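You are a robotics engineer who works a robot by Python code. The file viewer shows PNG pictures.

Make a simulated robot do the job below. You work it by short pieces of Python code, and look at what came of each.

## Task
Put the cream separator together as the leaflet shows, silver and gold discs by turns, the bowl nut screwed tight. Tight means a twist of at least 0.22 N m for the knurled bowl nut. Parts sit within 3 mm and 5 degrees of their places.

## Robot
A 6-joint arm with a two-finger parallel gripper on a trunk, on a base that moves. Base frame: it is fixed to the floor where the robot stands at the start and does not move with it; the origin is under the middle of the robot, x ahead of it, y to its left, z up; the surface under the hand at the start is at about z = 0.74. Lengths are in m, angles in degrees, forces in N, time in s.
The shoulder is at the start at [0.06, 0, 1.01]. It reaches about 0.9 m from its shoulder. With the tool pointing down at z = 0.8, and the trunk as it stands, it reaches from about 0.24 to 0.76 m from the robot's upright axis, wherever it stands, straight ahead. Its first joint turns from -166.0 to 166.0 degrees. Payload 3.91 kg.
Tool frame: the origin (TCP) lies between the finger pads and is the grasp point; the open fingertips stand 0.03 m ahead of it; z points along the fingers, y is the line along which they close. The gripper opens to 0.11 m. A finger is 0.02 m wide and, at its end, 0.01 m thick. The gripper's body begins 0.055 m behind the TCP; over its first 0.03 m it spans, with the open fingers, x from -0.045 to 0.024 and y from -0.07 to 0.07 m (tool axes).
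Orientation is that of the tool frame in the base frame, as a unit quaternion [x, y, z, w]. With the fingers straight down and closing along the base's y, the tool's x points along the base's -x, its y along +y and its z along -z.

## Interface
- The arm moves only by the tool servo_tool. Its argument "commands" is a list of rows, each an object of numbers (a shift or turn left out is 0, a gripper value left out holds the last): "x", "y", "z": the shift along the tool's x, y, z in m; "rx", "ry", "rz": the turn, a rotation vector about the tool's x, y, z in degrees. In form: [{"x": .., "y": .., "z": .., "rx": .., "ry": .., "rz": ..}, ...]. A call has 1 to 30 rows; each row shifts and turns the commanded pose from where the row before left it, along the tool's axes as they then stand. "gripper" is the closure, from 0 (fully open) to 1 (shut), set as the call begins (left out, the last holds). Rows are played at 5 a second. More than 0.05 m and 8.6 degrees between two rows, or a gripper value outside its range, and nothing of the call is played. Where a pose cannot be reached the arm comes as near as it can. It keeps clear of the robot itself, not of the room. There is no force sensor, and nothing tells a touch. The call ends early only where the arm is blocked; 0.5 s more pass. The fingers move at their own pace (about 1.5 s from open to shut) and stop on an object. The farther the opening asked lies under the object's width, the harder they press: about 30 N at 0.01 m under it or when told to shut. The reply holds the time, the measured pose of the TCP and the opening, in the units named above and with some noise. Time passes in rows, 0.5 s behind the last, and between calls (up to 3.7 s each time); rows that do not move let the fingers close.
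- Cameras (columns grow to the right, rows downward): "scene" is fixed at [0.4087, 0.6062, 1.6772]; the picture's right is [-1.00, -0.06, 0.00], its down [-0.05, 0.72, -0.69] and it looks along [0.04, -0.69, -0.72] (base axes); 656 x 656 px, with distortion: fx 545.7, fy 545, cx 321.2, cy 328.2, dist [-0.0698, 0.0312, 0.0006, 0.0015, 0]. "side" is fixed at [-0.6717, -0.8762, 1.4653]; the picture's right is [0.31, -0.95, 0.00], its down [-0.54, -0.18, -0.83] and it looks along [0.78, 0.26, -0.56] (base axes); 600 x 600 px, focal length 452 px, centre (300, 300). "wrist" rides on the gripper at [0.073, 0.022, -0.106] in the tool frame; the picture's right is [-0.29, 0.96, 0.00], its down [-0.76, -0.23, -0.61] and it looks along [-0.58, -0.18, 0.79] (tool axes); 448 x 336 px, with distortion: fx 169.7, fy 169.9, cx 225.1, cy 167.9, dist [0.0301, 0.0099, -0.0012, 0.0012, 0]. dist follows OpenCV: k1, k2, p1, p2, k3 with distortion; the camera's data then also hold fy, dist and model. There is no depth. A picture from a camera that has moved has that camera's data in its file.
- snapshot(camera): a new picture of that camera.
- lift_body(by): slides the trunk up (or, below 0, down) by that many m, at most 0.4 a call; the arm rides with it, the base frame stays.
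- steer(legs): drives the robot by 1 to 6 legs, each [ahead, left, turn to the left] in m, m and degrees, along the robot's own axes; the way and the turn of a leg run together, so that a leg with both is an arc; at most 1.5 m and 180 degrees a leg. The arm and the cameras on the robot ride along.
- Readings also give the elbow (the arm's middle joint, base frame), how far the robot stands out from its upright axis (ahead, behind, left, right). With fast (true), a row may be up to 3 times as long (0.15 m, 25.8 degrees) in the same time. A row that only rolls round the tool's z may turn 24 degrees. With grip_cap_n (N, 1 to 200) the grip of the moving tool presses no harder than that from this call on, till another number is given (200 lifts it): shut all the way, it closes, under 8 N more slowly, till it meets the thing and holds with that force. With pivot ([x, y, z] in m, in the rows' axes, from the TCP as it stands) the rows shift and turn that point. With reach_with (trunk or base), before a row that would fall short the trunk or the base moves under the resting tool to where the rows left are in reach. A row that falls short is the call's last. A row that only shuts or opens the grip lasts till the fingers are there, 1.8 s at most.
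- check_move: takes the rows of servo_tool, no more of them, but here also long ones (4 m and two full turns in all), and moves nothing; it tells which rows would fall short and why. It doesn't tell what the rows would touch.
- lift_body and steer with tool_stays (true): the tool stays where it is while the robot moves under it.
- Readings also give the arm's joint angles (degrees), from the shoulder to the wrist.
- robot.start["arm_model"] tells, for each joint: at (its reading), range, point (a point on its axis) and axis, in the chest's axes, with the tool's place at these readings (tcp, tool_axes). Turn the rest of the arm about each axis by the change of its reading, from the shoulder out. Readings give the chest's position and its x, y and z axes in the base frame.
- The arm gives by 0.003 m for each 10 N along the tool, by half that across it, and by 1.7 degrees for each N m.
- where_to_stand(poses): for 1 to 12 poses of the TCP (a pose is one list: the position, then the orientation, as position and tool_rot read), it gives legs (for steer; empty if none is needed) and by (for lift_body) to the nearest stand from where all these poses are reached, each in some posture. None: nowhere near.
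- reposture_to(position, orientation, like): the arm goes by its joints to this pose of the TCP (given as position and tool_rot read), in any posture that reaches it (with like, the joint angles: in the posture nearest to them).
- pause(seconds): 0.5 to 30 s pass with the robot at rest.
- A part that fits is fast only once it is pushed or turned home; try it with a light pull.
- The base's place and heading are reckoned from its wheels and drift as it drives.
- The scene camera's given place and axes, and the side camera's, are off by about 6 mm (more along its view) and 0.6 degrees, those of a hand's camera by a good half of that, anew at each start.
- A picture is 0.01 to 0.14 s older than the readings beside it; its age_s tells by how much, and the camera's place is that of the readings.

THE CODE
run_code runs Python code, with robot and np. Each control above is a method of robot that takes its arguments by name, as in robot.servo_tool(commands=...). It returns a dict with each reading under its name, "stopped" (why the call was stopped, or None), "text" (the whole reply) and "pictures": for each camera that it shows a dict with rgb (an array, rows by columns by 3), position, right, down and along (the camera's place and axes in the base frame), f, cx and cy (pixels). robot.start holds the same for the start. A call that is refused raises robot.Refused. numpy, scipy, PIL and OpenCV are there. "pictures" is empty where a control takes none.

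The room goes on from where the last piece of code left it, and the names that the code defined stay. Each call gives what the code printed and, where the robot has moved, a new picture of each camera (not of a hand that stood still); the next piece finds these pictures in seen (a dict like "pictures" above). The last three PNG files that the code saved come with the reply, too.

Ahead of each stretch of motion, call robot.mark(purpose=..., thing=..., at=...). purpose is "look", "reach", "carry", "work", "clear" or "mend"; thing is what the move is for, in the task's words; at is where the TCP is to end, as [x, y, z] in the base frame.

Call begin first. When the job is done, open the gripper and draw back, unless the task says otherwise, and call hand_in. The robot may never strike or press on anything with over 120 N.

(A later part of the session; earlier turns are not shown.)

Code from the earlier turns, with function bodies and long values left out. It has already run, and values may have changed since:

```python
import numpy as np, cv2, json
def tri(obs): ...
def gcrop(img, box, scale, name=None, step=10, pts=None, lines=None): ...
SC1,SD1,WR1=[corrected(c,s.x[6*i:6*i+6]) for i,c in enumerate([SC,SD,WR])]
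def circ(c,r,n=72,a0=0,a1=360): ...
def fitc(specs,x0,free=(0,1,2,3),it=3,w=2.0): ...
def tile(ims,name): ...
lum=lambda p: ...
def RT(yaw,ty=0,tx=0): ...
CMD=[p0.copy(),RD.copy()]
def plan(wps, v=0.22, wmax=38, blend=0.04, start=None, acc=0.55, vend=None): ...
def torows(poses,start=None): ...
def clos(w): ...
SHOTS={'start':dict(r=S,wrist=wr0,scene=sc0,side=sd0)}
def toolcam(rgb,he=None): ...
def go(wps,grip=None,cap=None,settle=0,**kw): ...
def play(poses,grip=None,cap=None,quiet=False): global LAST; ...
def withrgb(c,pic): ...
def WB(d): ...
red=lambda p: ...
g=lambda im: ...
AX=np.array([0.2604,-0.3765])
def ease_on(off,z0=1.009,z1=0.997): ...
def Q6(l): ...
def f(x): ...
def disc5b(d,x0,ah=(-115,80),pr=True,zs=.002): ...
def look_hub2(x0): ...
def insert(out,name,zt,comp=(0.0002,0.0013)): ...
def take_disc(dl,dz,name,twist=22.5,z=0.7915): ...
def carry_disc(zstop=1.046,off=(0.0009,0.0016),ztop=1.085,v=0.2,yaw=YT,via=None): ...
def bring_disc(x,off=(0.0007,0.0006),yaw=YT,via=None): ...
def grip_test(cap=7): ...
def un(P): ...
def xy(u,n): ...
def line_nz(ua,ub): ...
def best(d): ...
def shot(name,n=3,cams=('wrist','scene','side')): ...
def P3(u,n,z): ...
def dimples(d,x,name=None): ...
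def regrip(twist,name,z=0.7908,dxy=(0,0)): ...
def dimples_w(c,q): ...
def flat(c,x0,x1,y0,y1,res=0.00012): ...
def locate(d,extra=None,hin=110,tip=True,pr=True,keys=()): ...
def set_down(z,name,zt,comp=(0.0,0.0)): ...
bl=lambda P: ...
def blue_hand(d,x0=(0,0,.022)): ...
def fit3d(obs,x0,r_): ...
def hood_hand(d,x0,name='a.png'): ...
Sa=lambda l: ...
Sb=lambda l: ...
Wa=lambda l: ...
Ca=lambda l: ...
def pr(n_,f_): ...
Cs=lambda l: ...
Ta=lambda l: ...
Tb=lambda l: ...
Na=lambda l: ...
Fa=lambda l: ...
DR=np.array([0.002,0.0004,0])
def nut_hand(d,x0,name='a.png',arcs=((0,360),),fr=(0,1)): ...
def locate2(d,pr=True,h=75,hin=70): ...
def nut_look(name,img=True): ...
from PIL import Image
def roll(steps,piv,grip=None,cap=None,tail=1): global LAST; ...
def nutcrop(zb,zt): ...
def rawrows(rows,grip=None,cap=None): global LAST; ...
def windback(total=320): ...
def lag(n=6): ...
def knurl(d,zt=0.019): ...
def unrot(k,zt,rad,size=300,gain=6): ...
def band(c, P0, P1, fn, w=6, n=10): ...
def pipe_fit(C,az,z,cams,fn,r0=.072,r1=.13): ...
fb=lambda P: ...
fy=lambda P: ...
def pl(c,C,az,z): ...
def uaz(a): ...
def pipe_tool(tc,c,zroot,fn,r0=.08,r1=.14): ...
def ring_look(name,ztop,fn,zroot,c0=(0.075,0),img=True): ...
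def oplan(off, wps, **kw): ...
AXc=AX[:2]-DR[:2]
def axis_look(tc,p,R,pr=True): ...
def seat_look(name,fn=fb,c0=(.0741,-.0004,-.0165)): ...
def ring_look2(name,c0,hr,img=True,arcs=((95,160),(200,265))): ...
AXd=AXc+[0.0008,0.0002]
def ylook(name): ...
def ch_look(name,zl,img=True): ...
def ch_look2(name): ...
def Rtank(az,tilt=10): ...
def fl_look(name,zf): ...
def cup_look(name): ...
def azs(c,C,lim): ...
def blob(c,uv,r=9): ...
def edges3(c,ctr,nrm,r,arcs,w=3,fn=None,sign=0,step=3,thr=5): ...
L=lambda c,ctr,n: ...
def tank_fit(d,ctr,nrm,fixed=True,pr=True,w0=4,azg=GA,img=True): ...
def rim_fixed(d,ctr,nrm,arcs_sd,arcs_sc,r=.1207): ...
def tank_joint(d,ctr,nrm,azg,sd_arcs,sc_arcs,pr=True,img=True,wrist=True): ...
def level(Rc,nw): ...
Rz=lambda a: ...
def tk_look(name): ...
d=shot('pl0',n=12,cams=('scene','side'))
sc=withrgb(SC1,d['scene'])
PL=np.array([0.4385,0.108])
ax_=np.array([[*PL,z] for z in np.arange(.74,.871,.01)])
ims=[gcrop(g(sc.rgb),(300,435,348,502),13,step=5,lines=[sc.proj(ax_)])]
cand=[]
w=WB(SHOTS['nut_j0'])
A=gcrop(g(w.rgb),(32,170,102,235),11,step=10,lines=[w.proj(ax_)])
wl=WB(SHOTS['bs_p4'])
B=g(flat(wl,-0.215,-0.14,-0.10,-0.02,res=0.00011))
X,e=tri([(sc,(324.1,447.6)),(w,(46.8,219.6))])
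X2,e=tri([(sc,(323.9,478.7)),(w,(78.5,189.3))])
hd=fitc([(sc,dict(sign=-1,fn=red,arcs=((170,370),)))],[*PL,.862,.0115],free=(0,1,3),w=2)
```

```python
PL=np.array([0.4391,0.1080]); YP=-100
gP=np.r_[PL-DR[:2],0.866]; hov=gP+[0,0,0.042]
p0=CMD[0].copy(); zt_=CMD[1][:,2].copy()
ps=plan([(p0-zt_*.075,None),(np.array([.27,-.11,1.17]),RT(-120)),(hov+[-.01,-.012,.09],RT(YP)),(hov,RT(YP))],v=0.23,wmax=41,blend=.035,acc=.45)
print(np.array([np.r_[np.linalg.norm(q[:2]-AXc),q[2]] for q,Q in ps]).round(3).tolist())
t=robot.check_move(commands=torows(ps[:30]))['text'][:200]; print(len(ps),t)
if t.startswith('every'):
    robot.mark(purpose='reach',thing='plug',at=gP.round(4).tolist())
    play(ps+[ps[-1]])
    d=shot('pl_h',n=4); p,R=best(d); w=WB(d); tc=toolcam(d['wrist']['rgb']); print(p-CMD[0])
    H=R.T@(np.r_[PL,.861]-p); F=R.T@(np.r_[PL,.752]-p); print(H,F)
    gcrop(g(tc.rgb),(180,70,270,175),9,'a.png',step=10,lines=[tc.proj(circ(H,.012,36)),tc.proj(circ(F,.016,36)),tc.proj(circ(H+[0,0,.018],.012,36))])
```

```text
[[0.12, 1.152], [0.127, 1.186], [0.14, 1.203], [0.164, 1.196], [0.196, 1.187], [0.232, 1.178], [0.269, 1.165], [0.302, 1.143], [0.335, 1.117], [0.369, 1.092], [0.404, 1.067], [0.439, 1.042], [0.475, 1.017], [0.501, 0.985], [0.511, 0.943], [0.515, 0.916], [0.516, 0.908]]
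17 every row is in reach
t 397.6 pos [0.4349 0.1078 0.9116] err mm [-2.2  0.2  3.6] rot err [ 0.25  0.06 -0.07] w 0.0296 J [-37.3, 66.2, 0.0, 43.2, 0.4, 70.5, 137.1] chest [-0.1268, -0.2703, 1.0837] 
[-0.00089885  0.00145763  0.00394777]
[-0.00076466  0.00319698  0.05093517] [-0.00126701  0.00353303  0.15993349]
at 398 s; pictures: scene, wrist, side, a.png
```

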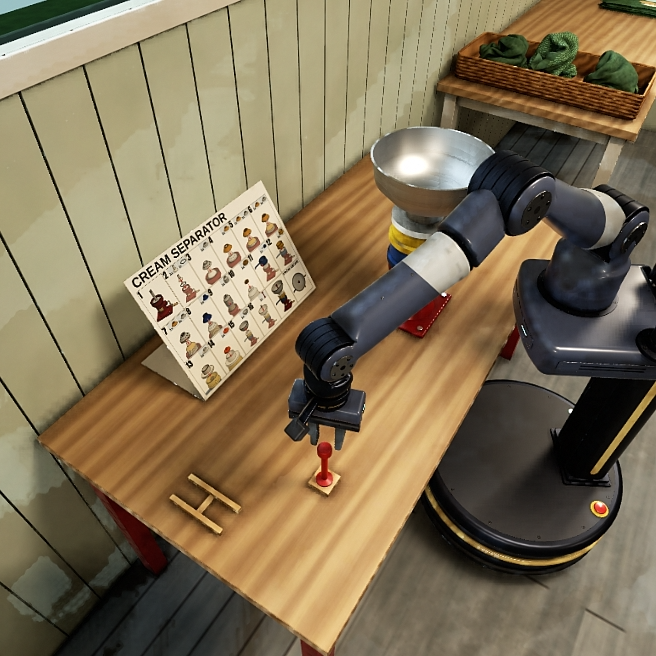

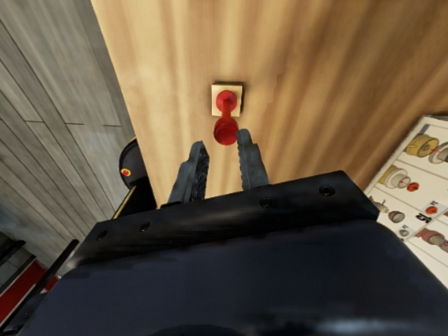

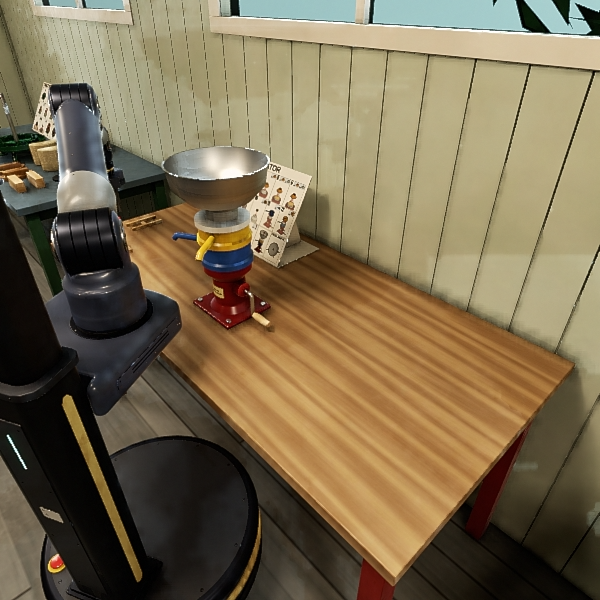

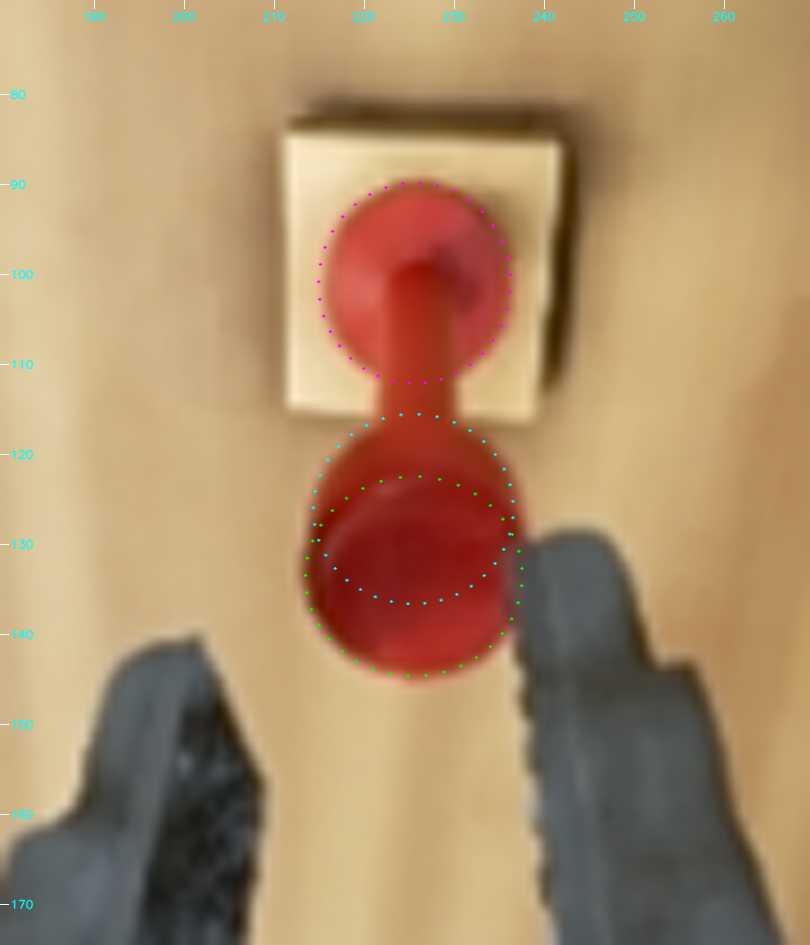

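```python
tg=CMD[0]+CMD[1]@np.array([-0.0008,0.0028,0]); tg[2]=0.8645
robot.mark(purpose='reach',thing='plug',at=tg.round(4).tolist())
go([(np.r_[tg[:2],0.895],None),(tg,None)],v=0.07,blend=.006,grip=clos(0.046),settle=1)
def pl_look(name,img=True,zf=None):
    d=shot(name,n=4); p,R=best(d); tc=toolcam(d['wrist']['rgb'])
    zf=p[2]-.752 if zf is None else zf
    f=fitc([(tc,dict(sign=-1,fn=red,arcs=((-115,115),)))],[0,0,zf,.016],free=(0,1),w=3); 
    h=fitc([(tc,dict(sign=-1,fn=red,arcs=((140,225),)))],[0,0,zf-.109,.012],free=(0,1),w=4)
    print('z',p[2].round(4),'flange',f[0].round(4),round(f[1],2),'head',h[0].round(4),round(h[1],2))
    if img: gcrop(g(tc.rgb),(180,80,270,185),9,'a.png',step=10,lines=[tc.proj(circ(h[0][:3],.012,36)),tc.proj(circ(f[0][:3],.016,36))])
    return d,tc,f[0],h[0]
d,tc,f_,h_=pl_look('pl_g')
```

```text
t 398.8 pos [0.4378 0.1085 0.8682] err mm [-1.9  2.2  3.7] rot err [0.19 0.31 0.34] w 0.0458 J [-37.1, 70.4, 0.0, 42.8, 0.4, 66.8, 136.4] chest [-0.1267, -0.2703, 1.0837] 
z 0.8677 flange [-0.0028  0.0024  0.1157  0.016 ] 0.43 head [0.0014 0.0005 0.0067 0.012 ] 0.0
at 399 s; pictures: scene, wrist, side, a.png
```

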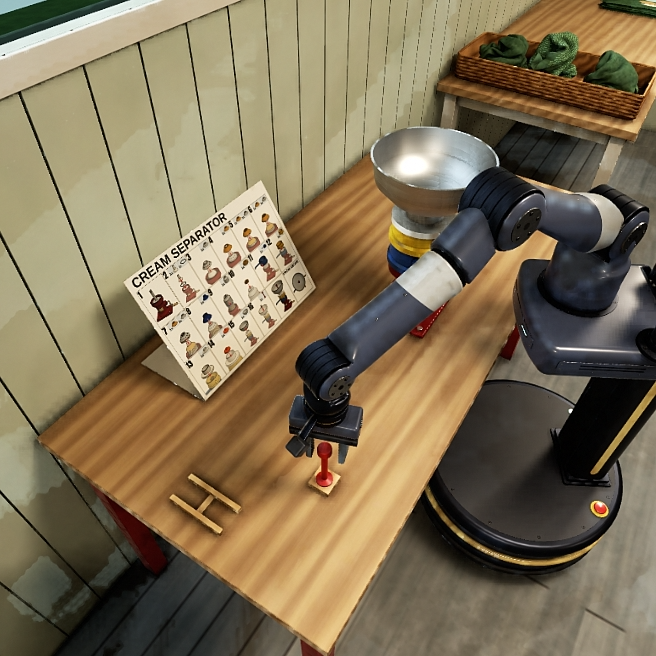

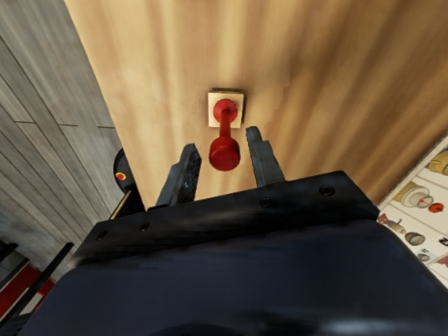

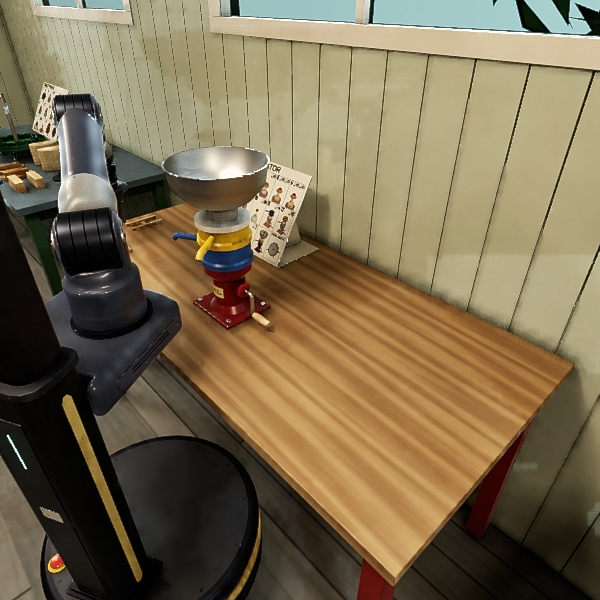

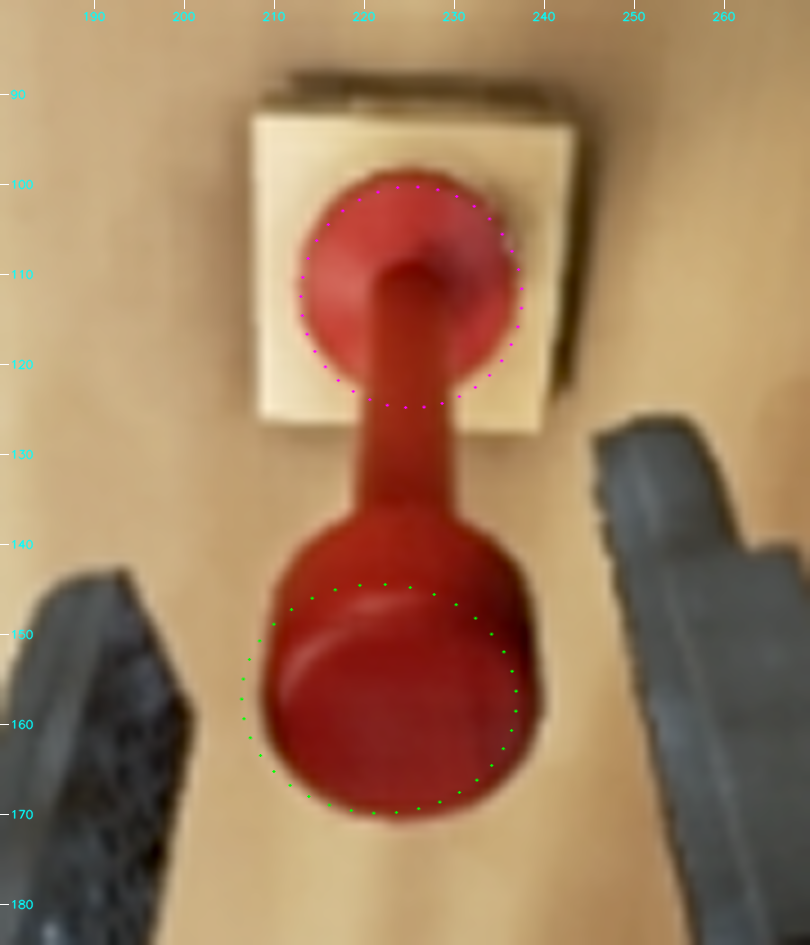

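```python
grn=lambda P:P[:,1]
def pl_look(name,img=True,zf=None,c0=(0,0)):
    d=shot(name,n=4); p,R=best(d); tc=toolcam(d['wrist']['rgb'])
    zf=p[2]-.752 if zf is None else zf
    f=fitc([(tc,dict(sign=1,fn=grn,arcs=((-125,125),)))],[*c0,zf,.0156],free=(0,1),w=3.5); 
    h=fitc([(tc,dict(sign=1,fn=grn,arcs=((150,205),)))],[0,0,zf-.109,.012],free=(0,),w=4)
    print('z',p[2].round(4),'flange',f[0].round(4),round(f[1],2),'head',h[0].round(4),round(h[1],2))
    if img: gcrop(g(tc.rgb),(180,80,270,185),9,'a.png',step=10,lines=[tc.proj(circ(h[0][:3],.012,36)),tc.proj(circ(f[0][:3],.0156,36))])
    return d,tc,f[0],h[0]
f=fitc([(tc,dict(sign=1,fn=grn,arcs=((-125,125),)))],[0,.002,.1157,.016],free=(0,1,3),w=3); print(f[0],f[1])
h=fitc([(tc,dict(sign=1,fn=grn,arcs=((95,265),)))],[0,.002,.0067,.012],free=(0,1,3),w=3); print(h[0],h[1])
robot.mark(purpose='carry',thing='plug',at=[0.259,-0.377,1.17])
rawrows([dict(y=0.0012),dict(rz=0),dict(rz=0),dict(rz=0),dict(rz=0)],grip=1.0,cap=18)
d,tc,f_,h_=pl_look('pl_c')
```

```text
[-0.00063141  0.00267172  0.1157      0.01615965] 0.2717350501104818
[0.00037202 0.00230706 0.0067     0.01240031] 0.11828660451110777
t 400.1 pos [0.4382 0.1086 0.8682] err mm [-2.7  2.5  3.7] rot err [0.01 0.16 0.34] w 0.0249 J [-37.2, 70.6, 0.0, 42.5, 0.1, 67.1, 136.6] chest [-0.1268, -0.2703, 1.0837] 
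z 0.8679 flange [-1.000e-04  1.700e-03  1.159e-01  1.560e-02] 0.53 head [-0.0005  0.      0.0069  0.012 ] 0.13
at 400 s; pictures: scene, wrist, side, a.png
```

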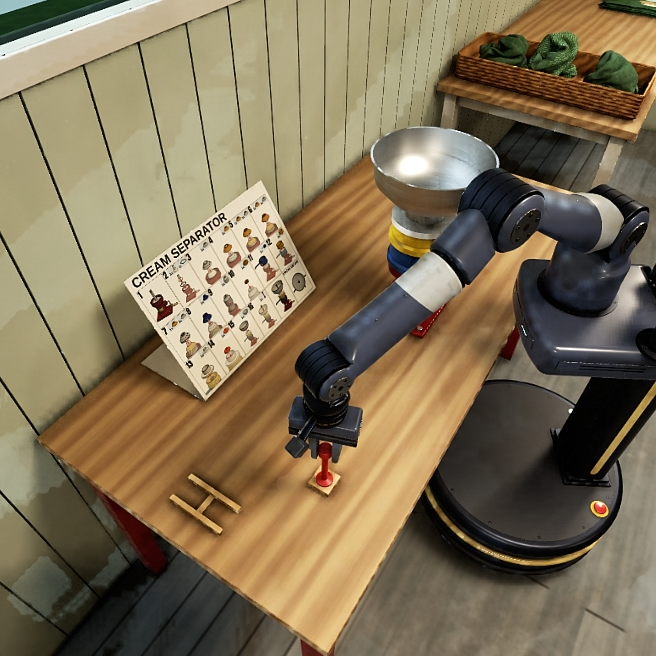

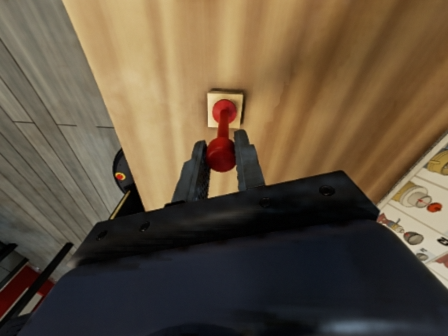

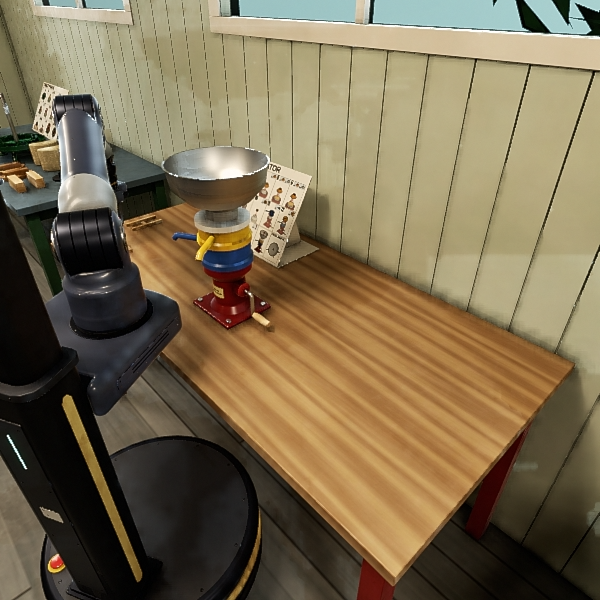

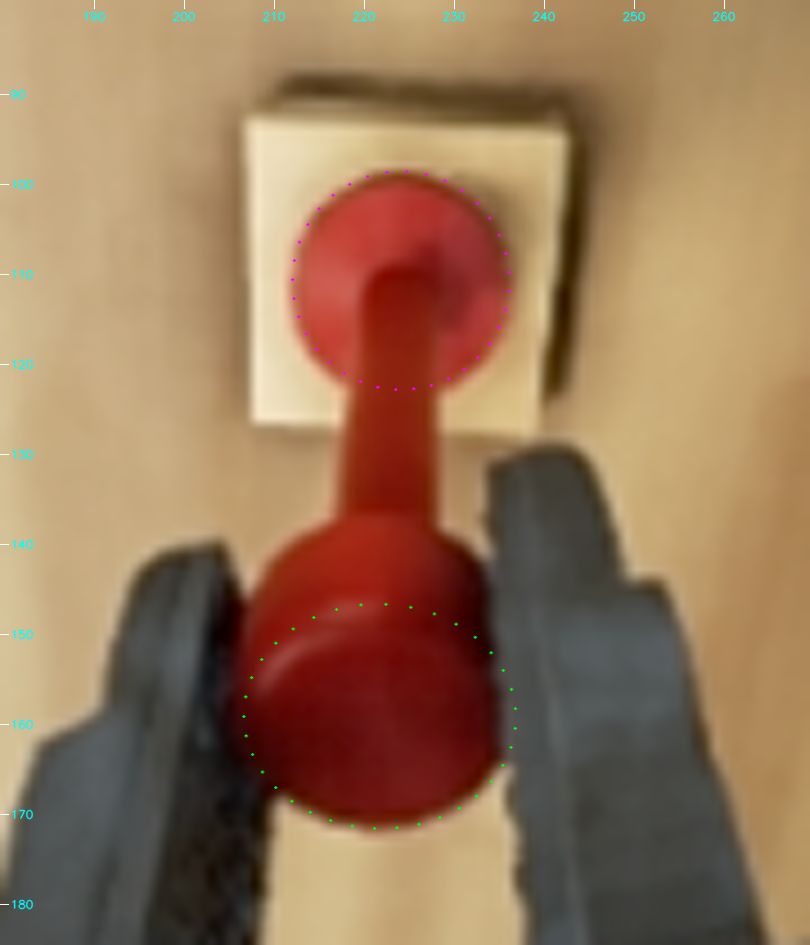

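```python
go([(CMD[0]+[0,0,.05],None)],v=0.08,acc=.15)
d,tc,f_,h_=pl_look('pl_l',zf=.1159)
A=np.array(Image.open('a.png'))
d2=shot('pl_l2',n=8,cams=('scene',))
tile([A,gcrop(g(d2['scene']['rgb']),(300,420,348,502),11,step=5)],'a.png')
```

```text
t 401.5 pos [0.4372 0.108  0.9164] err mm [-3.7  1.9  1.9] rot err [0.01 0.16 0.34] w 0.0249 J [-37.2, 66.5, 0.0, 41.8, 0.1, 71.8, 136.6] chest [-0.1268, -0.2703, 1.0837] 
z 0.9162 flange [-0.0005  0.0011  0.1159  0.0156] 0.32 head [-0.0005  0.      0.0069  0.012 ] 0.13
at 401 s; pictures: scene, wrist, side, a.png
```

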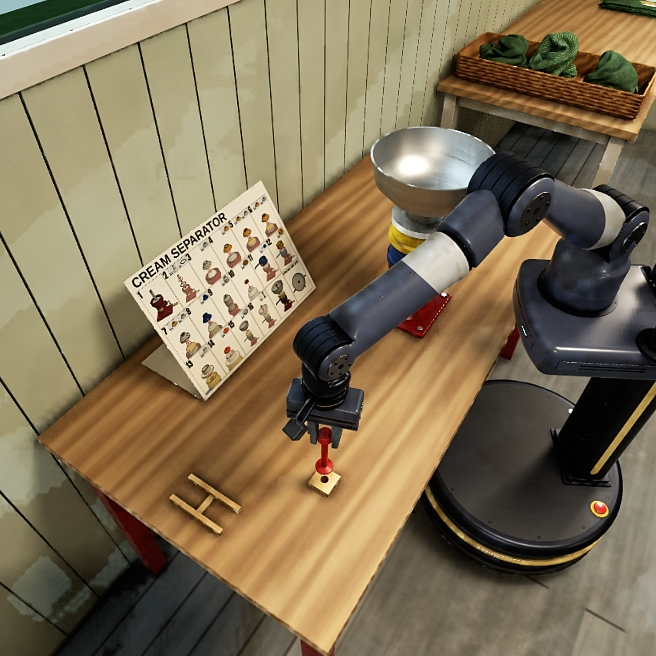

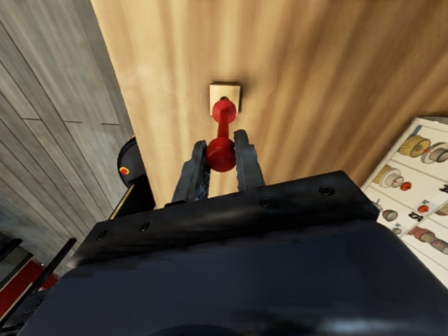

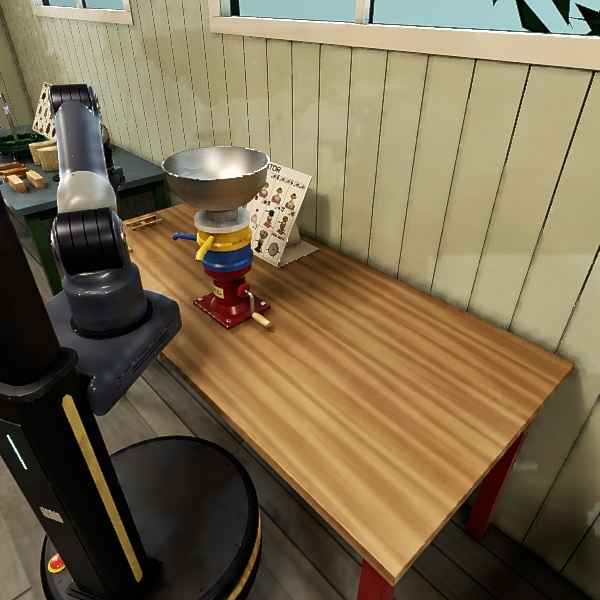

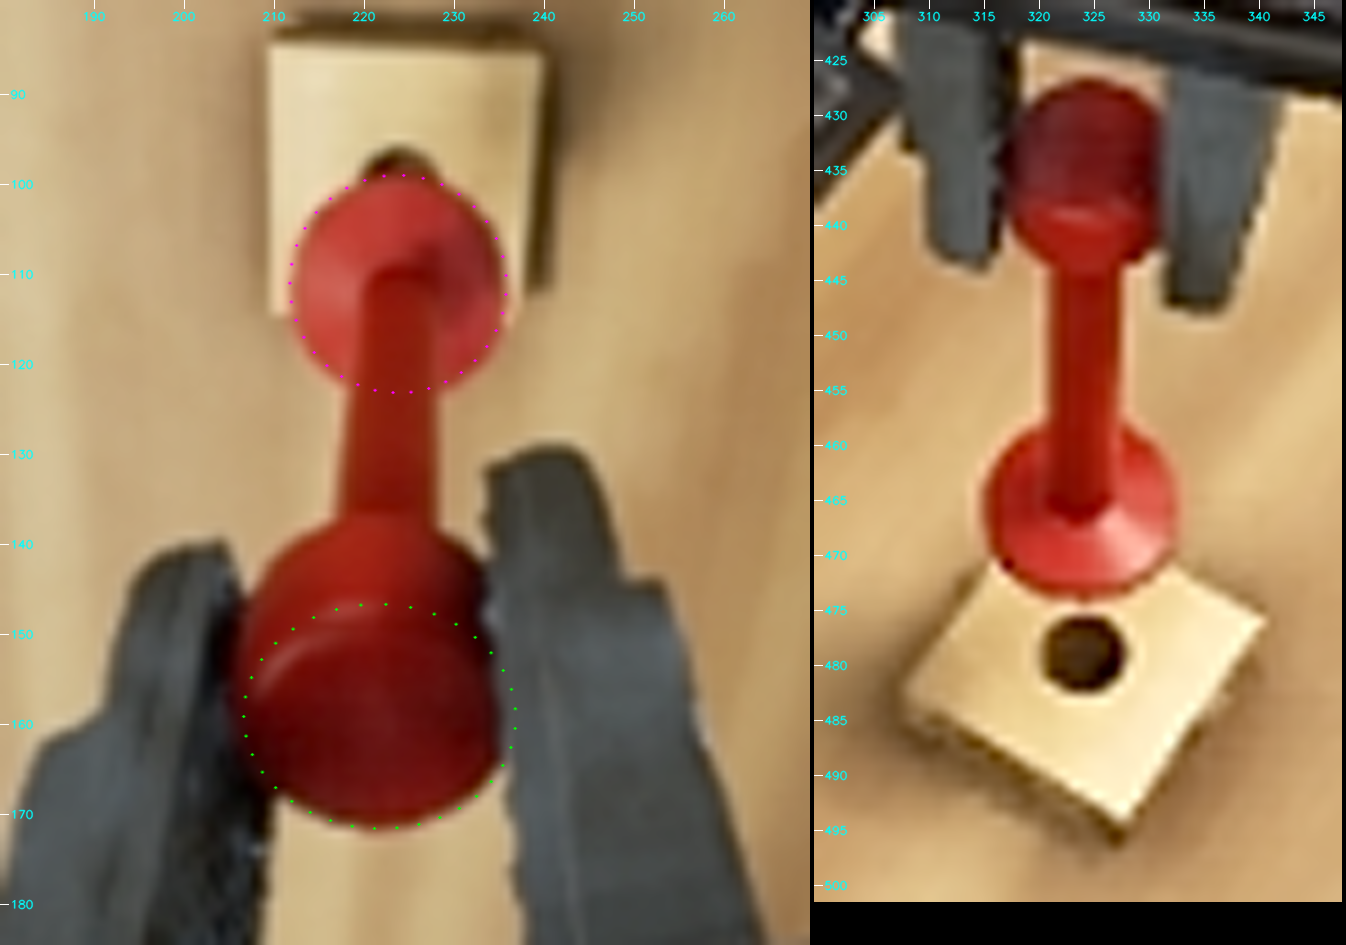

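```python
OFFP=np.array([-0.0005,0.0011,0.1159])
c0=CMD[0]+CMD[1]@OFFP
ps=oplan(OFFP,[(np.r_[c0[:2]*.9+AXd*.1,.97],None),(np.r_[c0[:2]*.42+AXd*.58,1.185],RT(-108)),(np.r_[AXd,1.19],RT(-115)),(np.r_[AXd,1.14],RT(-115))],v=0.22,wmax=39,blend=.05,acc=.45,vend=(.1,.03))
print(np.array([np.r_[np.linalg.norm((q+Q@OFFP)[:2]-AXc),(q+Q@OFFP)[2]] for q,Q in ps]).round(3).tolist())
t=robot.check_move(commands=torows(ps[:30]))['text'][:300]; print(t)
if t.startswith('every'):
    robot.mark(purpose='carry',thing='plug',at=np.r_[ps[-1][0][:2],1.168].round(4).tolist())
    play(ps+[ps[-1]])
    d,tc,f_,h_=pl_look('pl_p',zf=.1159,img=False,c0=OFFP[:2]); p,R=best(d)
    Hh=R.T@(np.r_[AX[:2],1.0528]-p); print('hole by pose',Hh.round(4))
    gcrop(g(tc.rgb),(195,75,255,135),14,'a.png',step=10,lines=[tc.proj(circ(Hh,.0078,24)),tc.proj(circ(f_[:3],.0156,36))])
```

```text
rows 21 max step 0.0423 1.4
[[0.511, 0.814], [0.502, 0.847], [0.489, 0.887], [0.477, 0.928], [0.46, 0.965], [0.434, 0.997], [0.402, 1.024], [0.37, 1.052], [0.338, 1.08], [0.306, 1.108], [0.274, 1.135], [0.242, 1.162], [0.206, 1.18], [0.166, 1.186], [0.123, 1.187], [0.081, 1.188], [0.039, 1.189], [0.006, 1.183], [0.001, 1.166], [0.001, 1.147], [0.001, 1.14]]
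every row is in reach
t 406.7 pos [ 0.2586 -0.3765  1.2583] err mm [ 0.2 -0.7  2.4] rot err [0.   0.   0.25] w 0.0246 J [17.4, 5.4, 0.0, 77.2, 0.0, 97.4, 97.1] chest [-0.1263, -0.2727, 1.0836] 
z 1.2574 flange [-0.0002  0.001   0.1159  0.0156] 0.36 head [-0.0005  0.      0.0069  0.012 ] 0.49
hole by pose [-0.0004  0.      0.2046]
at 407 s; pictures: scene, wrist, side, a.png
```

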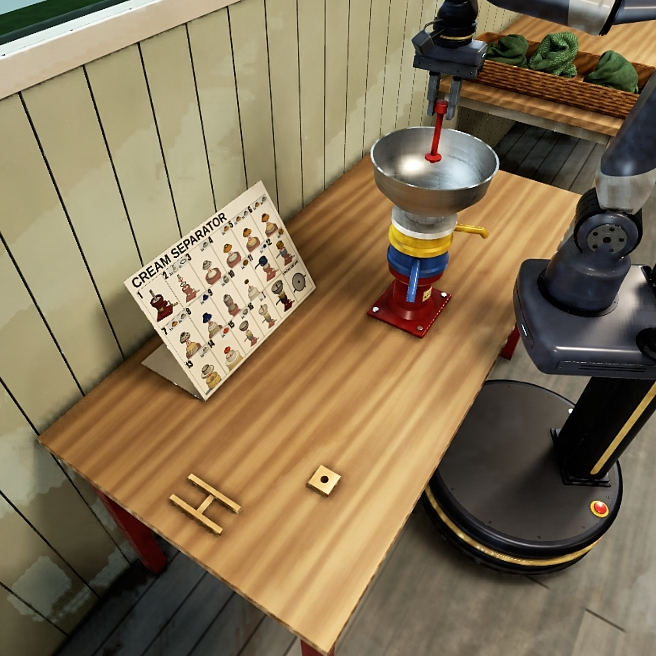

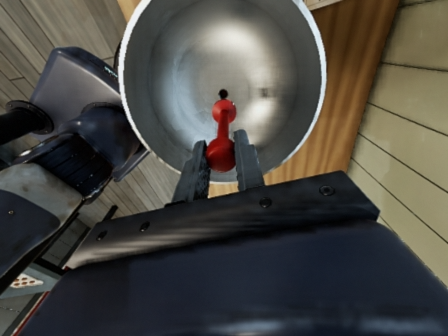

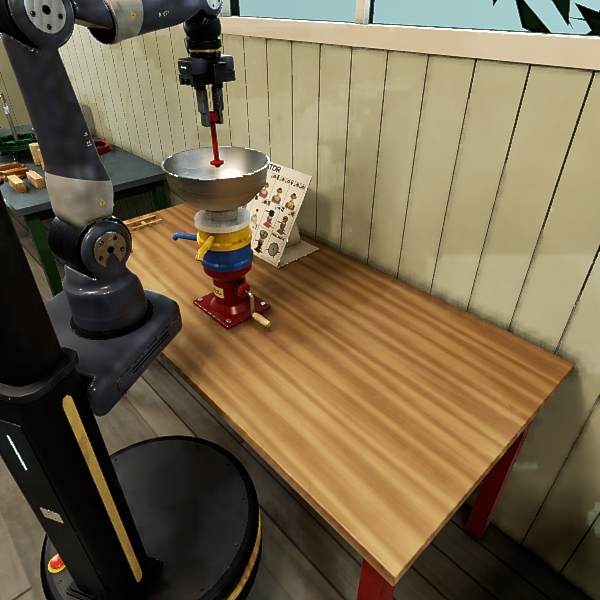

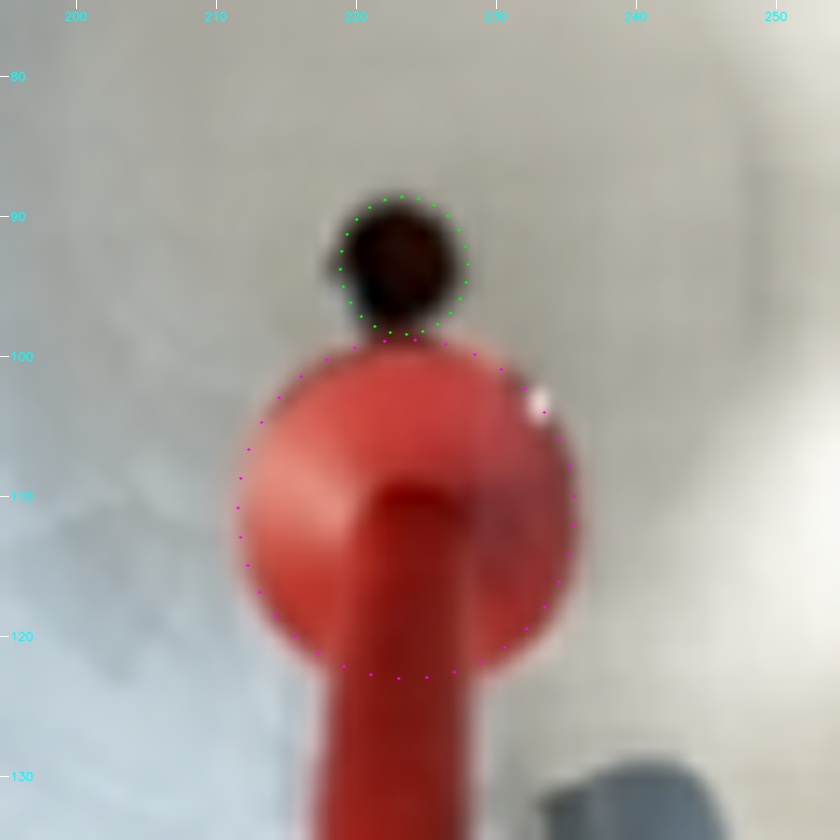

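```python
hf=fitc([(tc,dict(sign=1,fn=lum,arcs=((-130,130),)))],[*Hh,.0075],free=(0,1,3),w=2); print('hole',hf[0].round(4),hf[1])
Rm=R.T@(np.r_[AX[:2],1.1448]-p)
def rim_tool(tc,Rm):
    ri=fitc([(tc,dict(sign=1,fn=lum,arcs=((45,140),(220,310))))],[*Rm,.1164],free=(0,1,2),w=4); print('rim inner',ri[0].round(4),round(ri[1],2),'by pose',Rm.round(4)); return ri[0]
ri=rim_tool(tc,Rm)
d2=shot('pl_p2',n=8,cams=('side',)); sd=withrgb(SD1,d2['side'])
P=p+R@OFFP
tile([gcrop(g(tc.rgb),(110,0,340,200),4,step=20,lines=[tc.proj(circ(ri[:3],ri[3],90))]),gcrop(g(sd.rgb),(202,145,232,178),20,step=5,lines=[sd.proj(np.array([P-[0,0,z] for z in (0,.005,.01,.015)]))])],'a.png')
```

```text
hole [-1.000e-04 -7.000e-04  2.046e-01  7.500e-03] 0.22705556934842994
rim inner [ 0.0003 -0.0005  0.1091  0.1164] 0.12 by pose [-0.0004  0.      0.1126]
at 407 s; pictures: a.png
```

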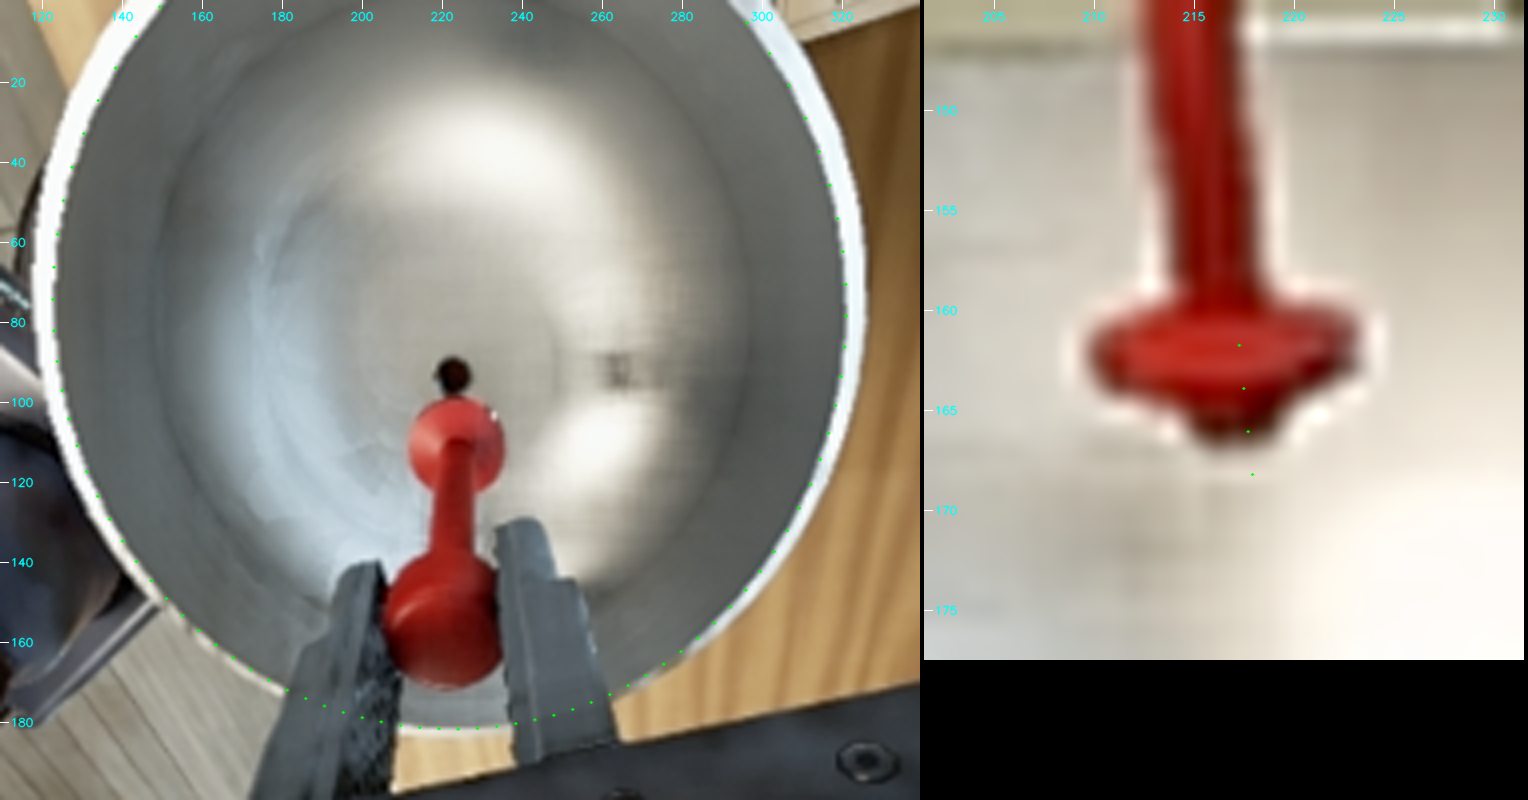

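```python
t1=CMD[0]+CMD[1]@np.array([0.0002,-0.0012,0])
go([(np.r_[t1[:2],1.225],None),(np.r_[t1[:2],1.184],None)],v=0.1,blend=.01,acc=.35,settle=1)
def pl_in(name,zf=.1159):
    d,tc,f_,h_=pl_look(name,zf=zf,img=False,c0=OFFP[:2]); p,R=best(d)
    ri=rim_tool(tc,R.T@(np.r_[AX[:2],1.1448]-p)-[0,0,.002])
    up=R.T@[0,0,1.]; hole=ri[:3]-up*.092
    print('hole by rim',hole.round(4),'flange-hole mm',((f_[:2]-hole[:2])*1000).round(1))
    tile([gcrop(g(tc.rgb),(60,0,390,220),3,step=20,lines=[tc.proj(circ(ri[:3],ri[3],90))]),gcrop(g(tc.rgb),(200,85,250,135),12,step=10,lines=[tc.proj(circ(hole,.0075,24)),tc.proj(circ(f_[:3],.0156,36))])],'a.png')
    return d,f_,hole
d,f_,hole=pl_in('pl_p3')
```

```text
t 408.3 pos [ 0.2556 -0.3752  1.1841] err mm [-1.8 -0.1  0.1] rot err [0.   0.   0.25] w 0.0246 J [17.5, 5.9, 0.0, 89.3, 0.0, 84.8, 97.0] chest [-0.1263, -0.2726, 1.0836] 
z 1.1837 flange [1.000e-04 1.000e-03 1.159e-01 1.560e-02] 0.6 head [-0.0006  0.      0.0069  0.012 ] 0.34
rim inner [0.0008 0.0012 0.0365 0.1164] 0.13 by pose [-0.0003  0.0023  0.0369]
hole by rim [0.0008 0.0012 0.1285] flange-hole mm [-0.7 -0.3]
at 408 s; pictures: scene, wrist, side, a.png
```

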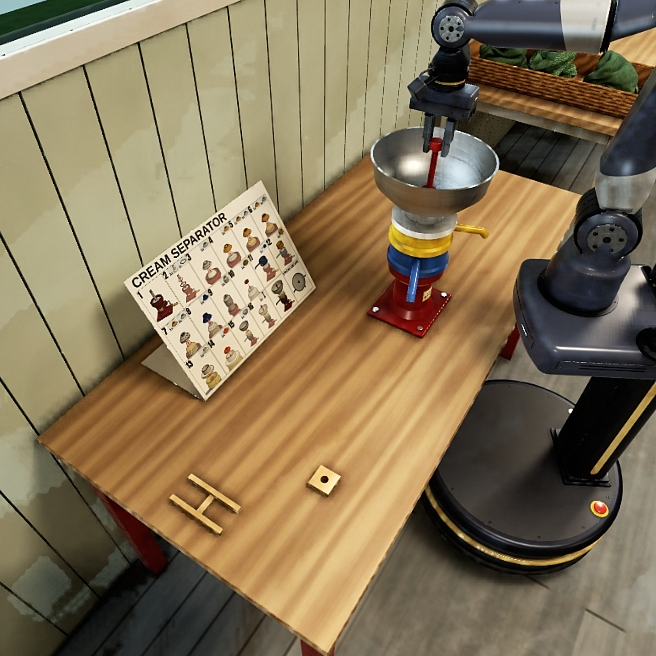

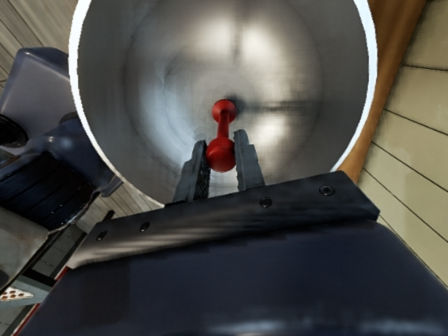

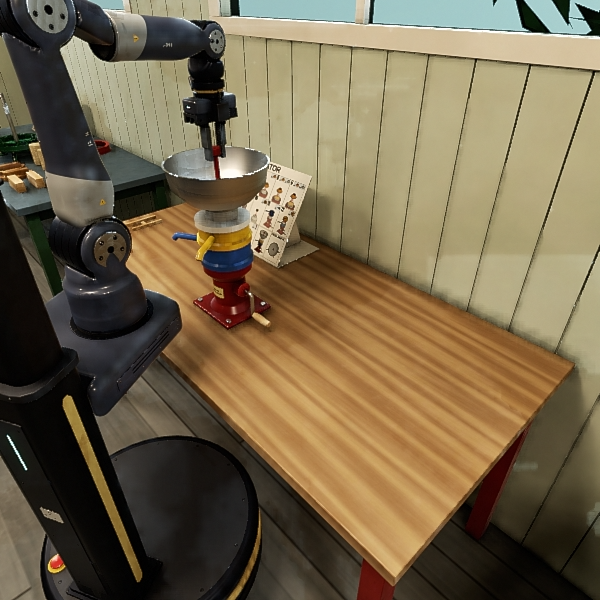

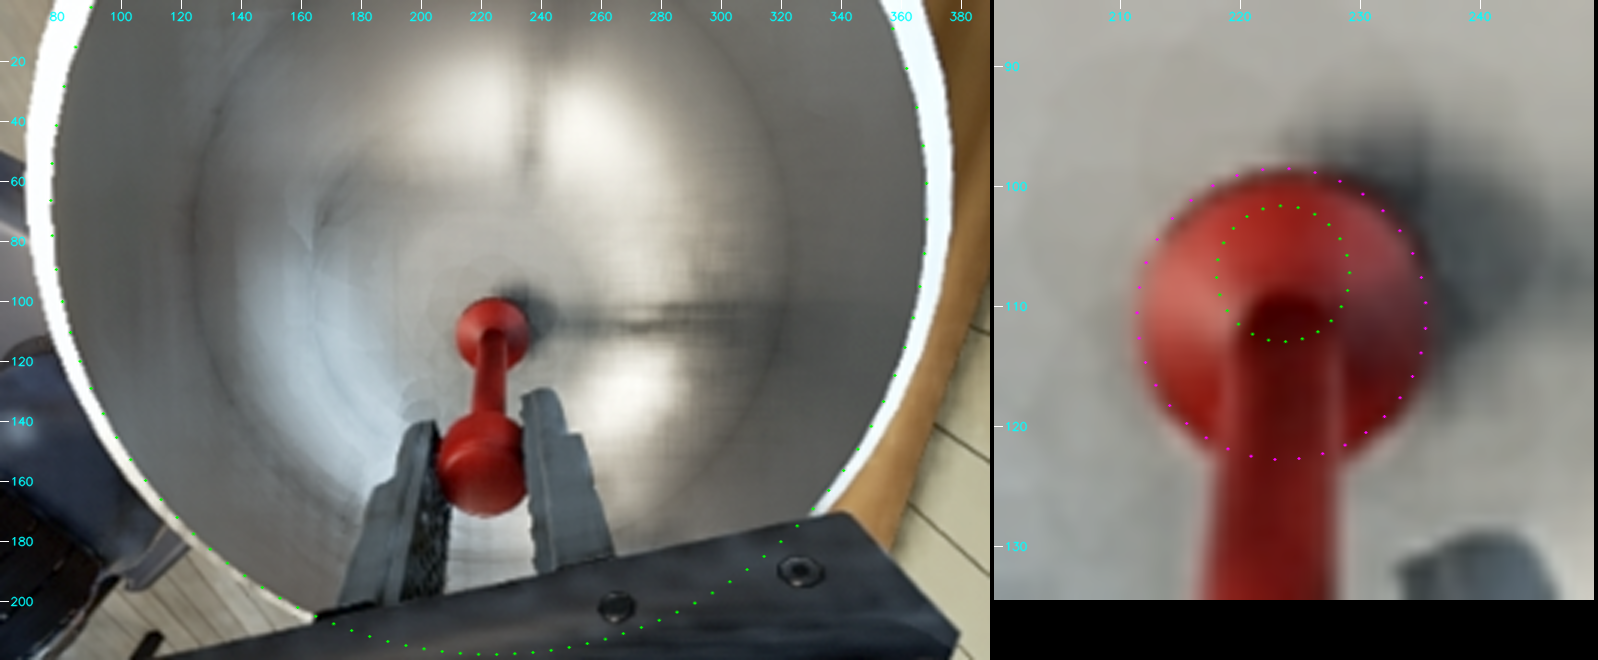

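```python
t1=CMD[0]+CMD[1]@np.array([0.0003,0.0001,0])+[0,0,-.0095]
go([(t1,None)],v=0.02,settle=1)
d,f_,hole=pl_in('pl_p4')
```

```text
t 409.3 pos [ 0.2579 -0.3762  1.1754] err mm [ 0.3 -1.3  0.9] rot err [0.1  0.06 0.25] w 0.0246 J [17.5, 6.4, 0.0, 90.3, 0.0, 83.5, 97.0] chest [-0.1264, -0.2726, 1.0836] 
z 1.1747 flange [1.000e-04 9.000e-04 1.159e-01 1.560e-02] 0.45 head [-0.0006  0.      0.0069  0.012 ] 0.33
rim inner [0.0007 0.0006 0.0282 0.1164] 0.15 by pose [-0.0005  0.0012  0.0279]
hole by rim [0.0007 0.0007 0.1202] flange-hole mm [-0.6  0.2]
at 409 s; pictures: scene, wrist, side, a.png
```

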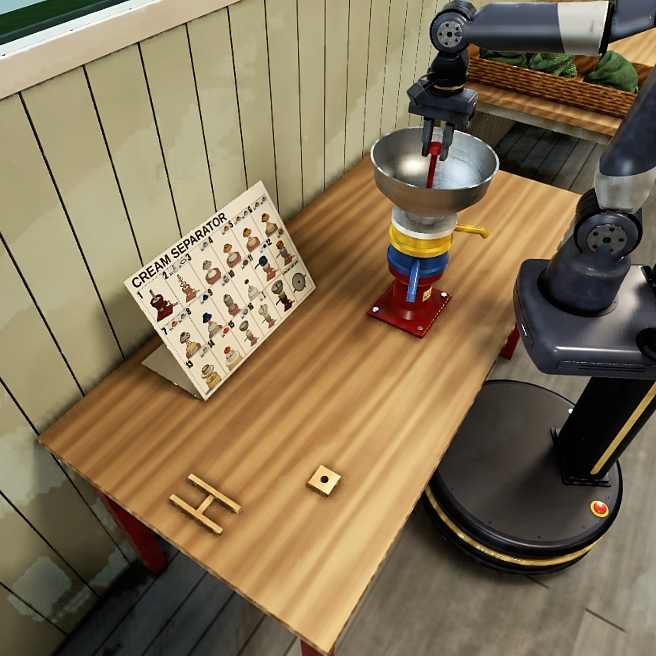

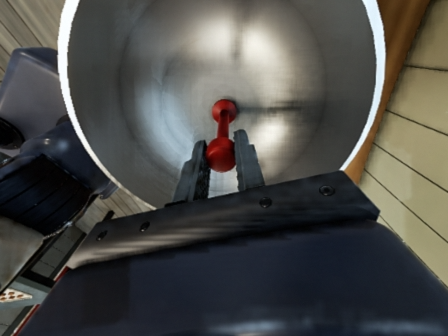

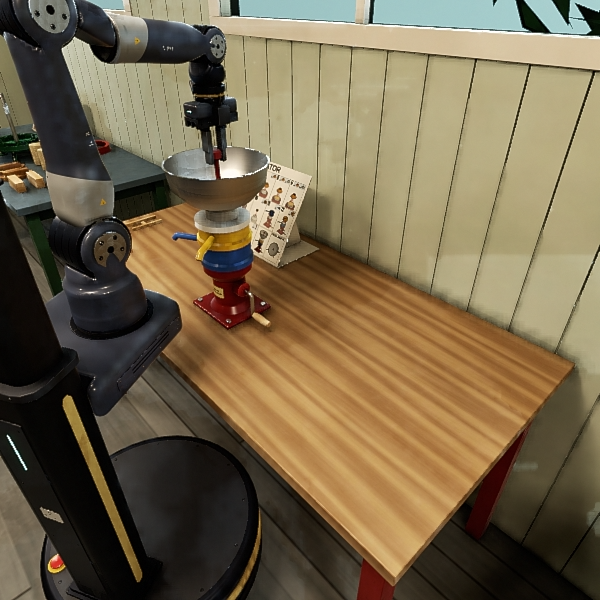

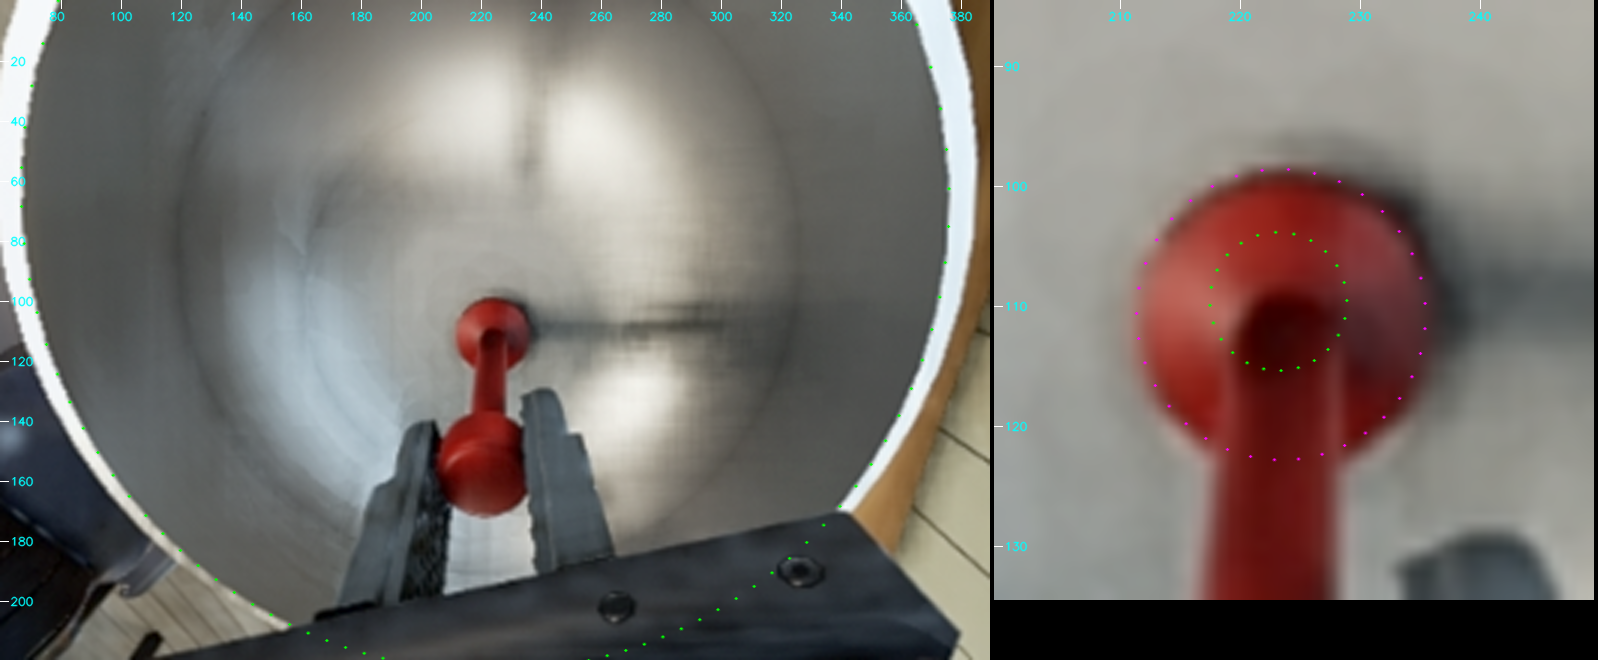

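```python
go([(CMD[0]+[0,0,-.006],None)],v=0.015,settle=1)
d,f_,hole=pl_in('pl_p5')
```

```text
t 410.2 pos [ 0.2567 -0.3754  1.1686] err mm [-0.9 -0.5  0.1] rot err [0.   0.   0.25] w 0.0246 J [17.4, 6.3, 0.0, 91.3, 0.0, 82.4, 97.1] chest [-0.1264, -0.2727, 1.0836] 
z 1.1693 flange [1.000e-04 1.000e-03 1.159e-01 1.560e-02] 0.5 head [-0.0006  0.      0.0069  0.012 ] 0.34
rim inner [0.0003 0.0015 0.0226 0.1164] 0.18 by pose [-0.0007  0.002   0.0225]
hole by rim [0.0003 0.0014 0.1146] flange-hole mm [-0.2 -0.5]
at 410 s; pictures: scene, wrist, side, a.png
```

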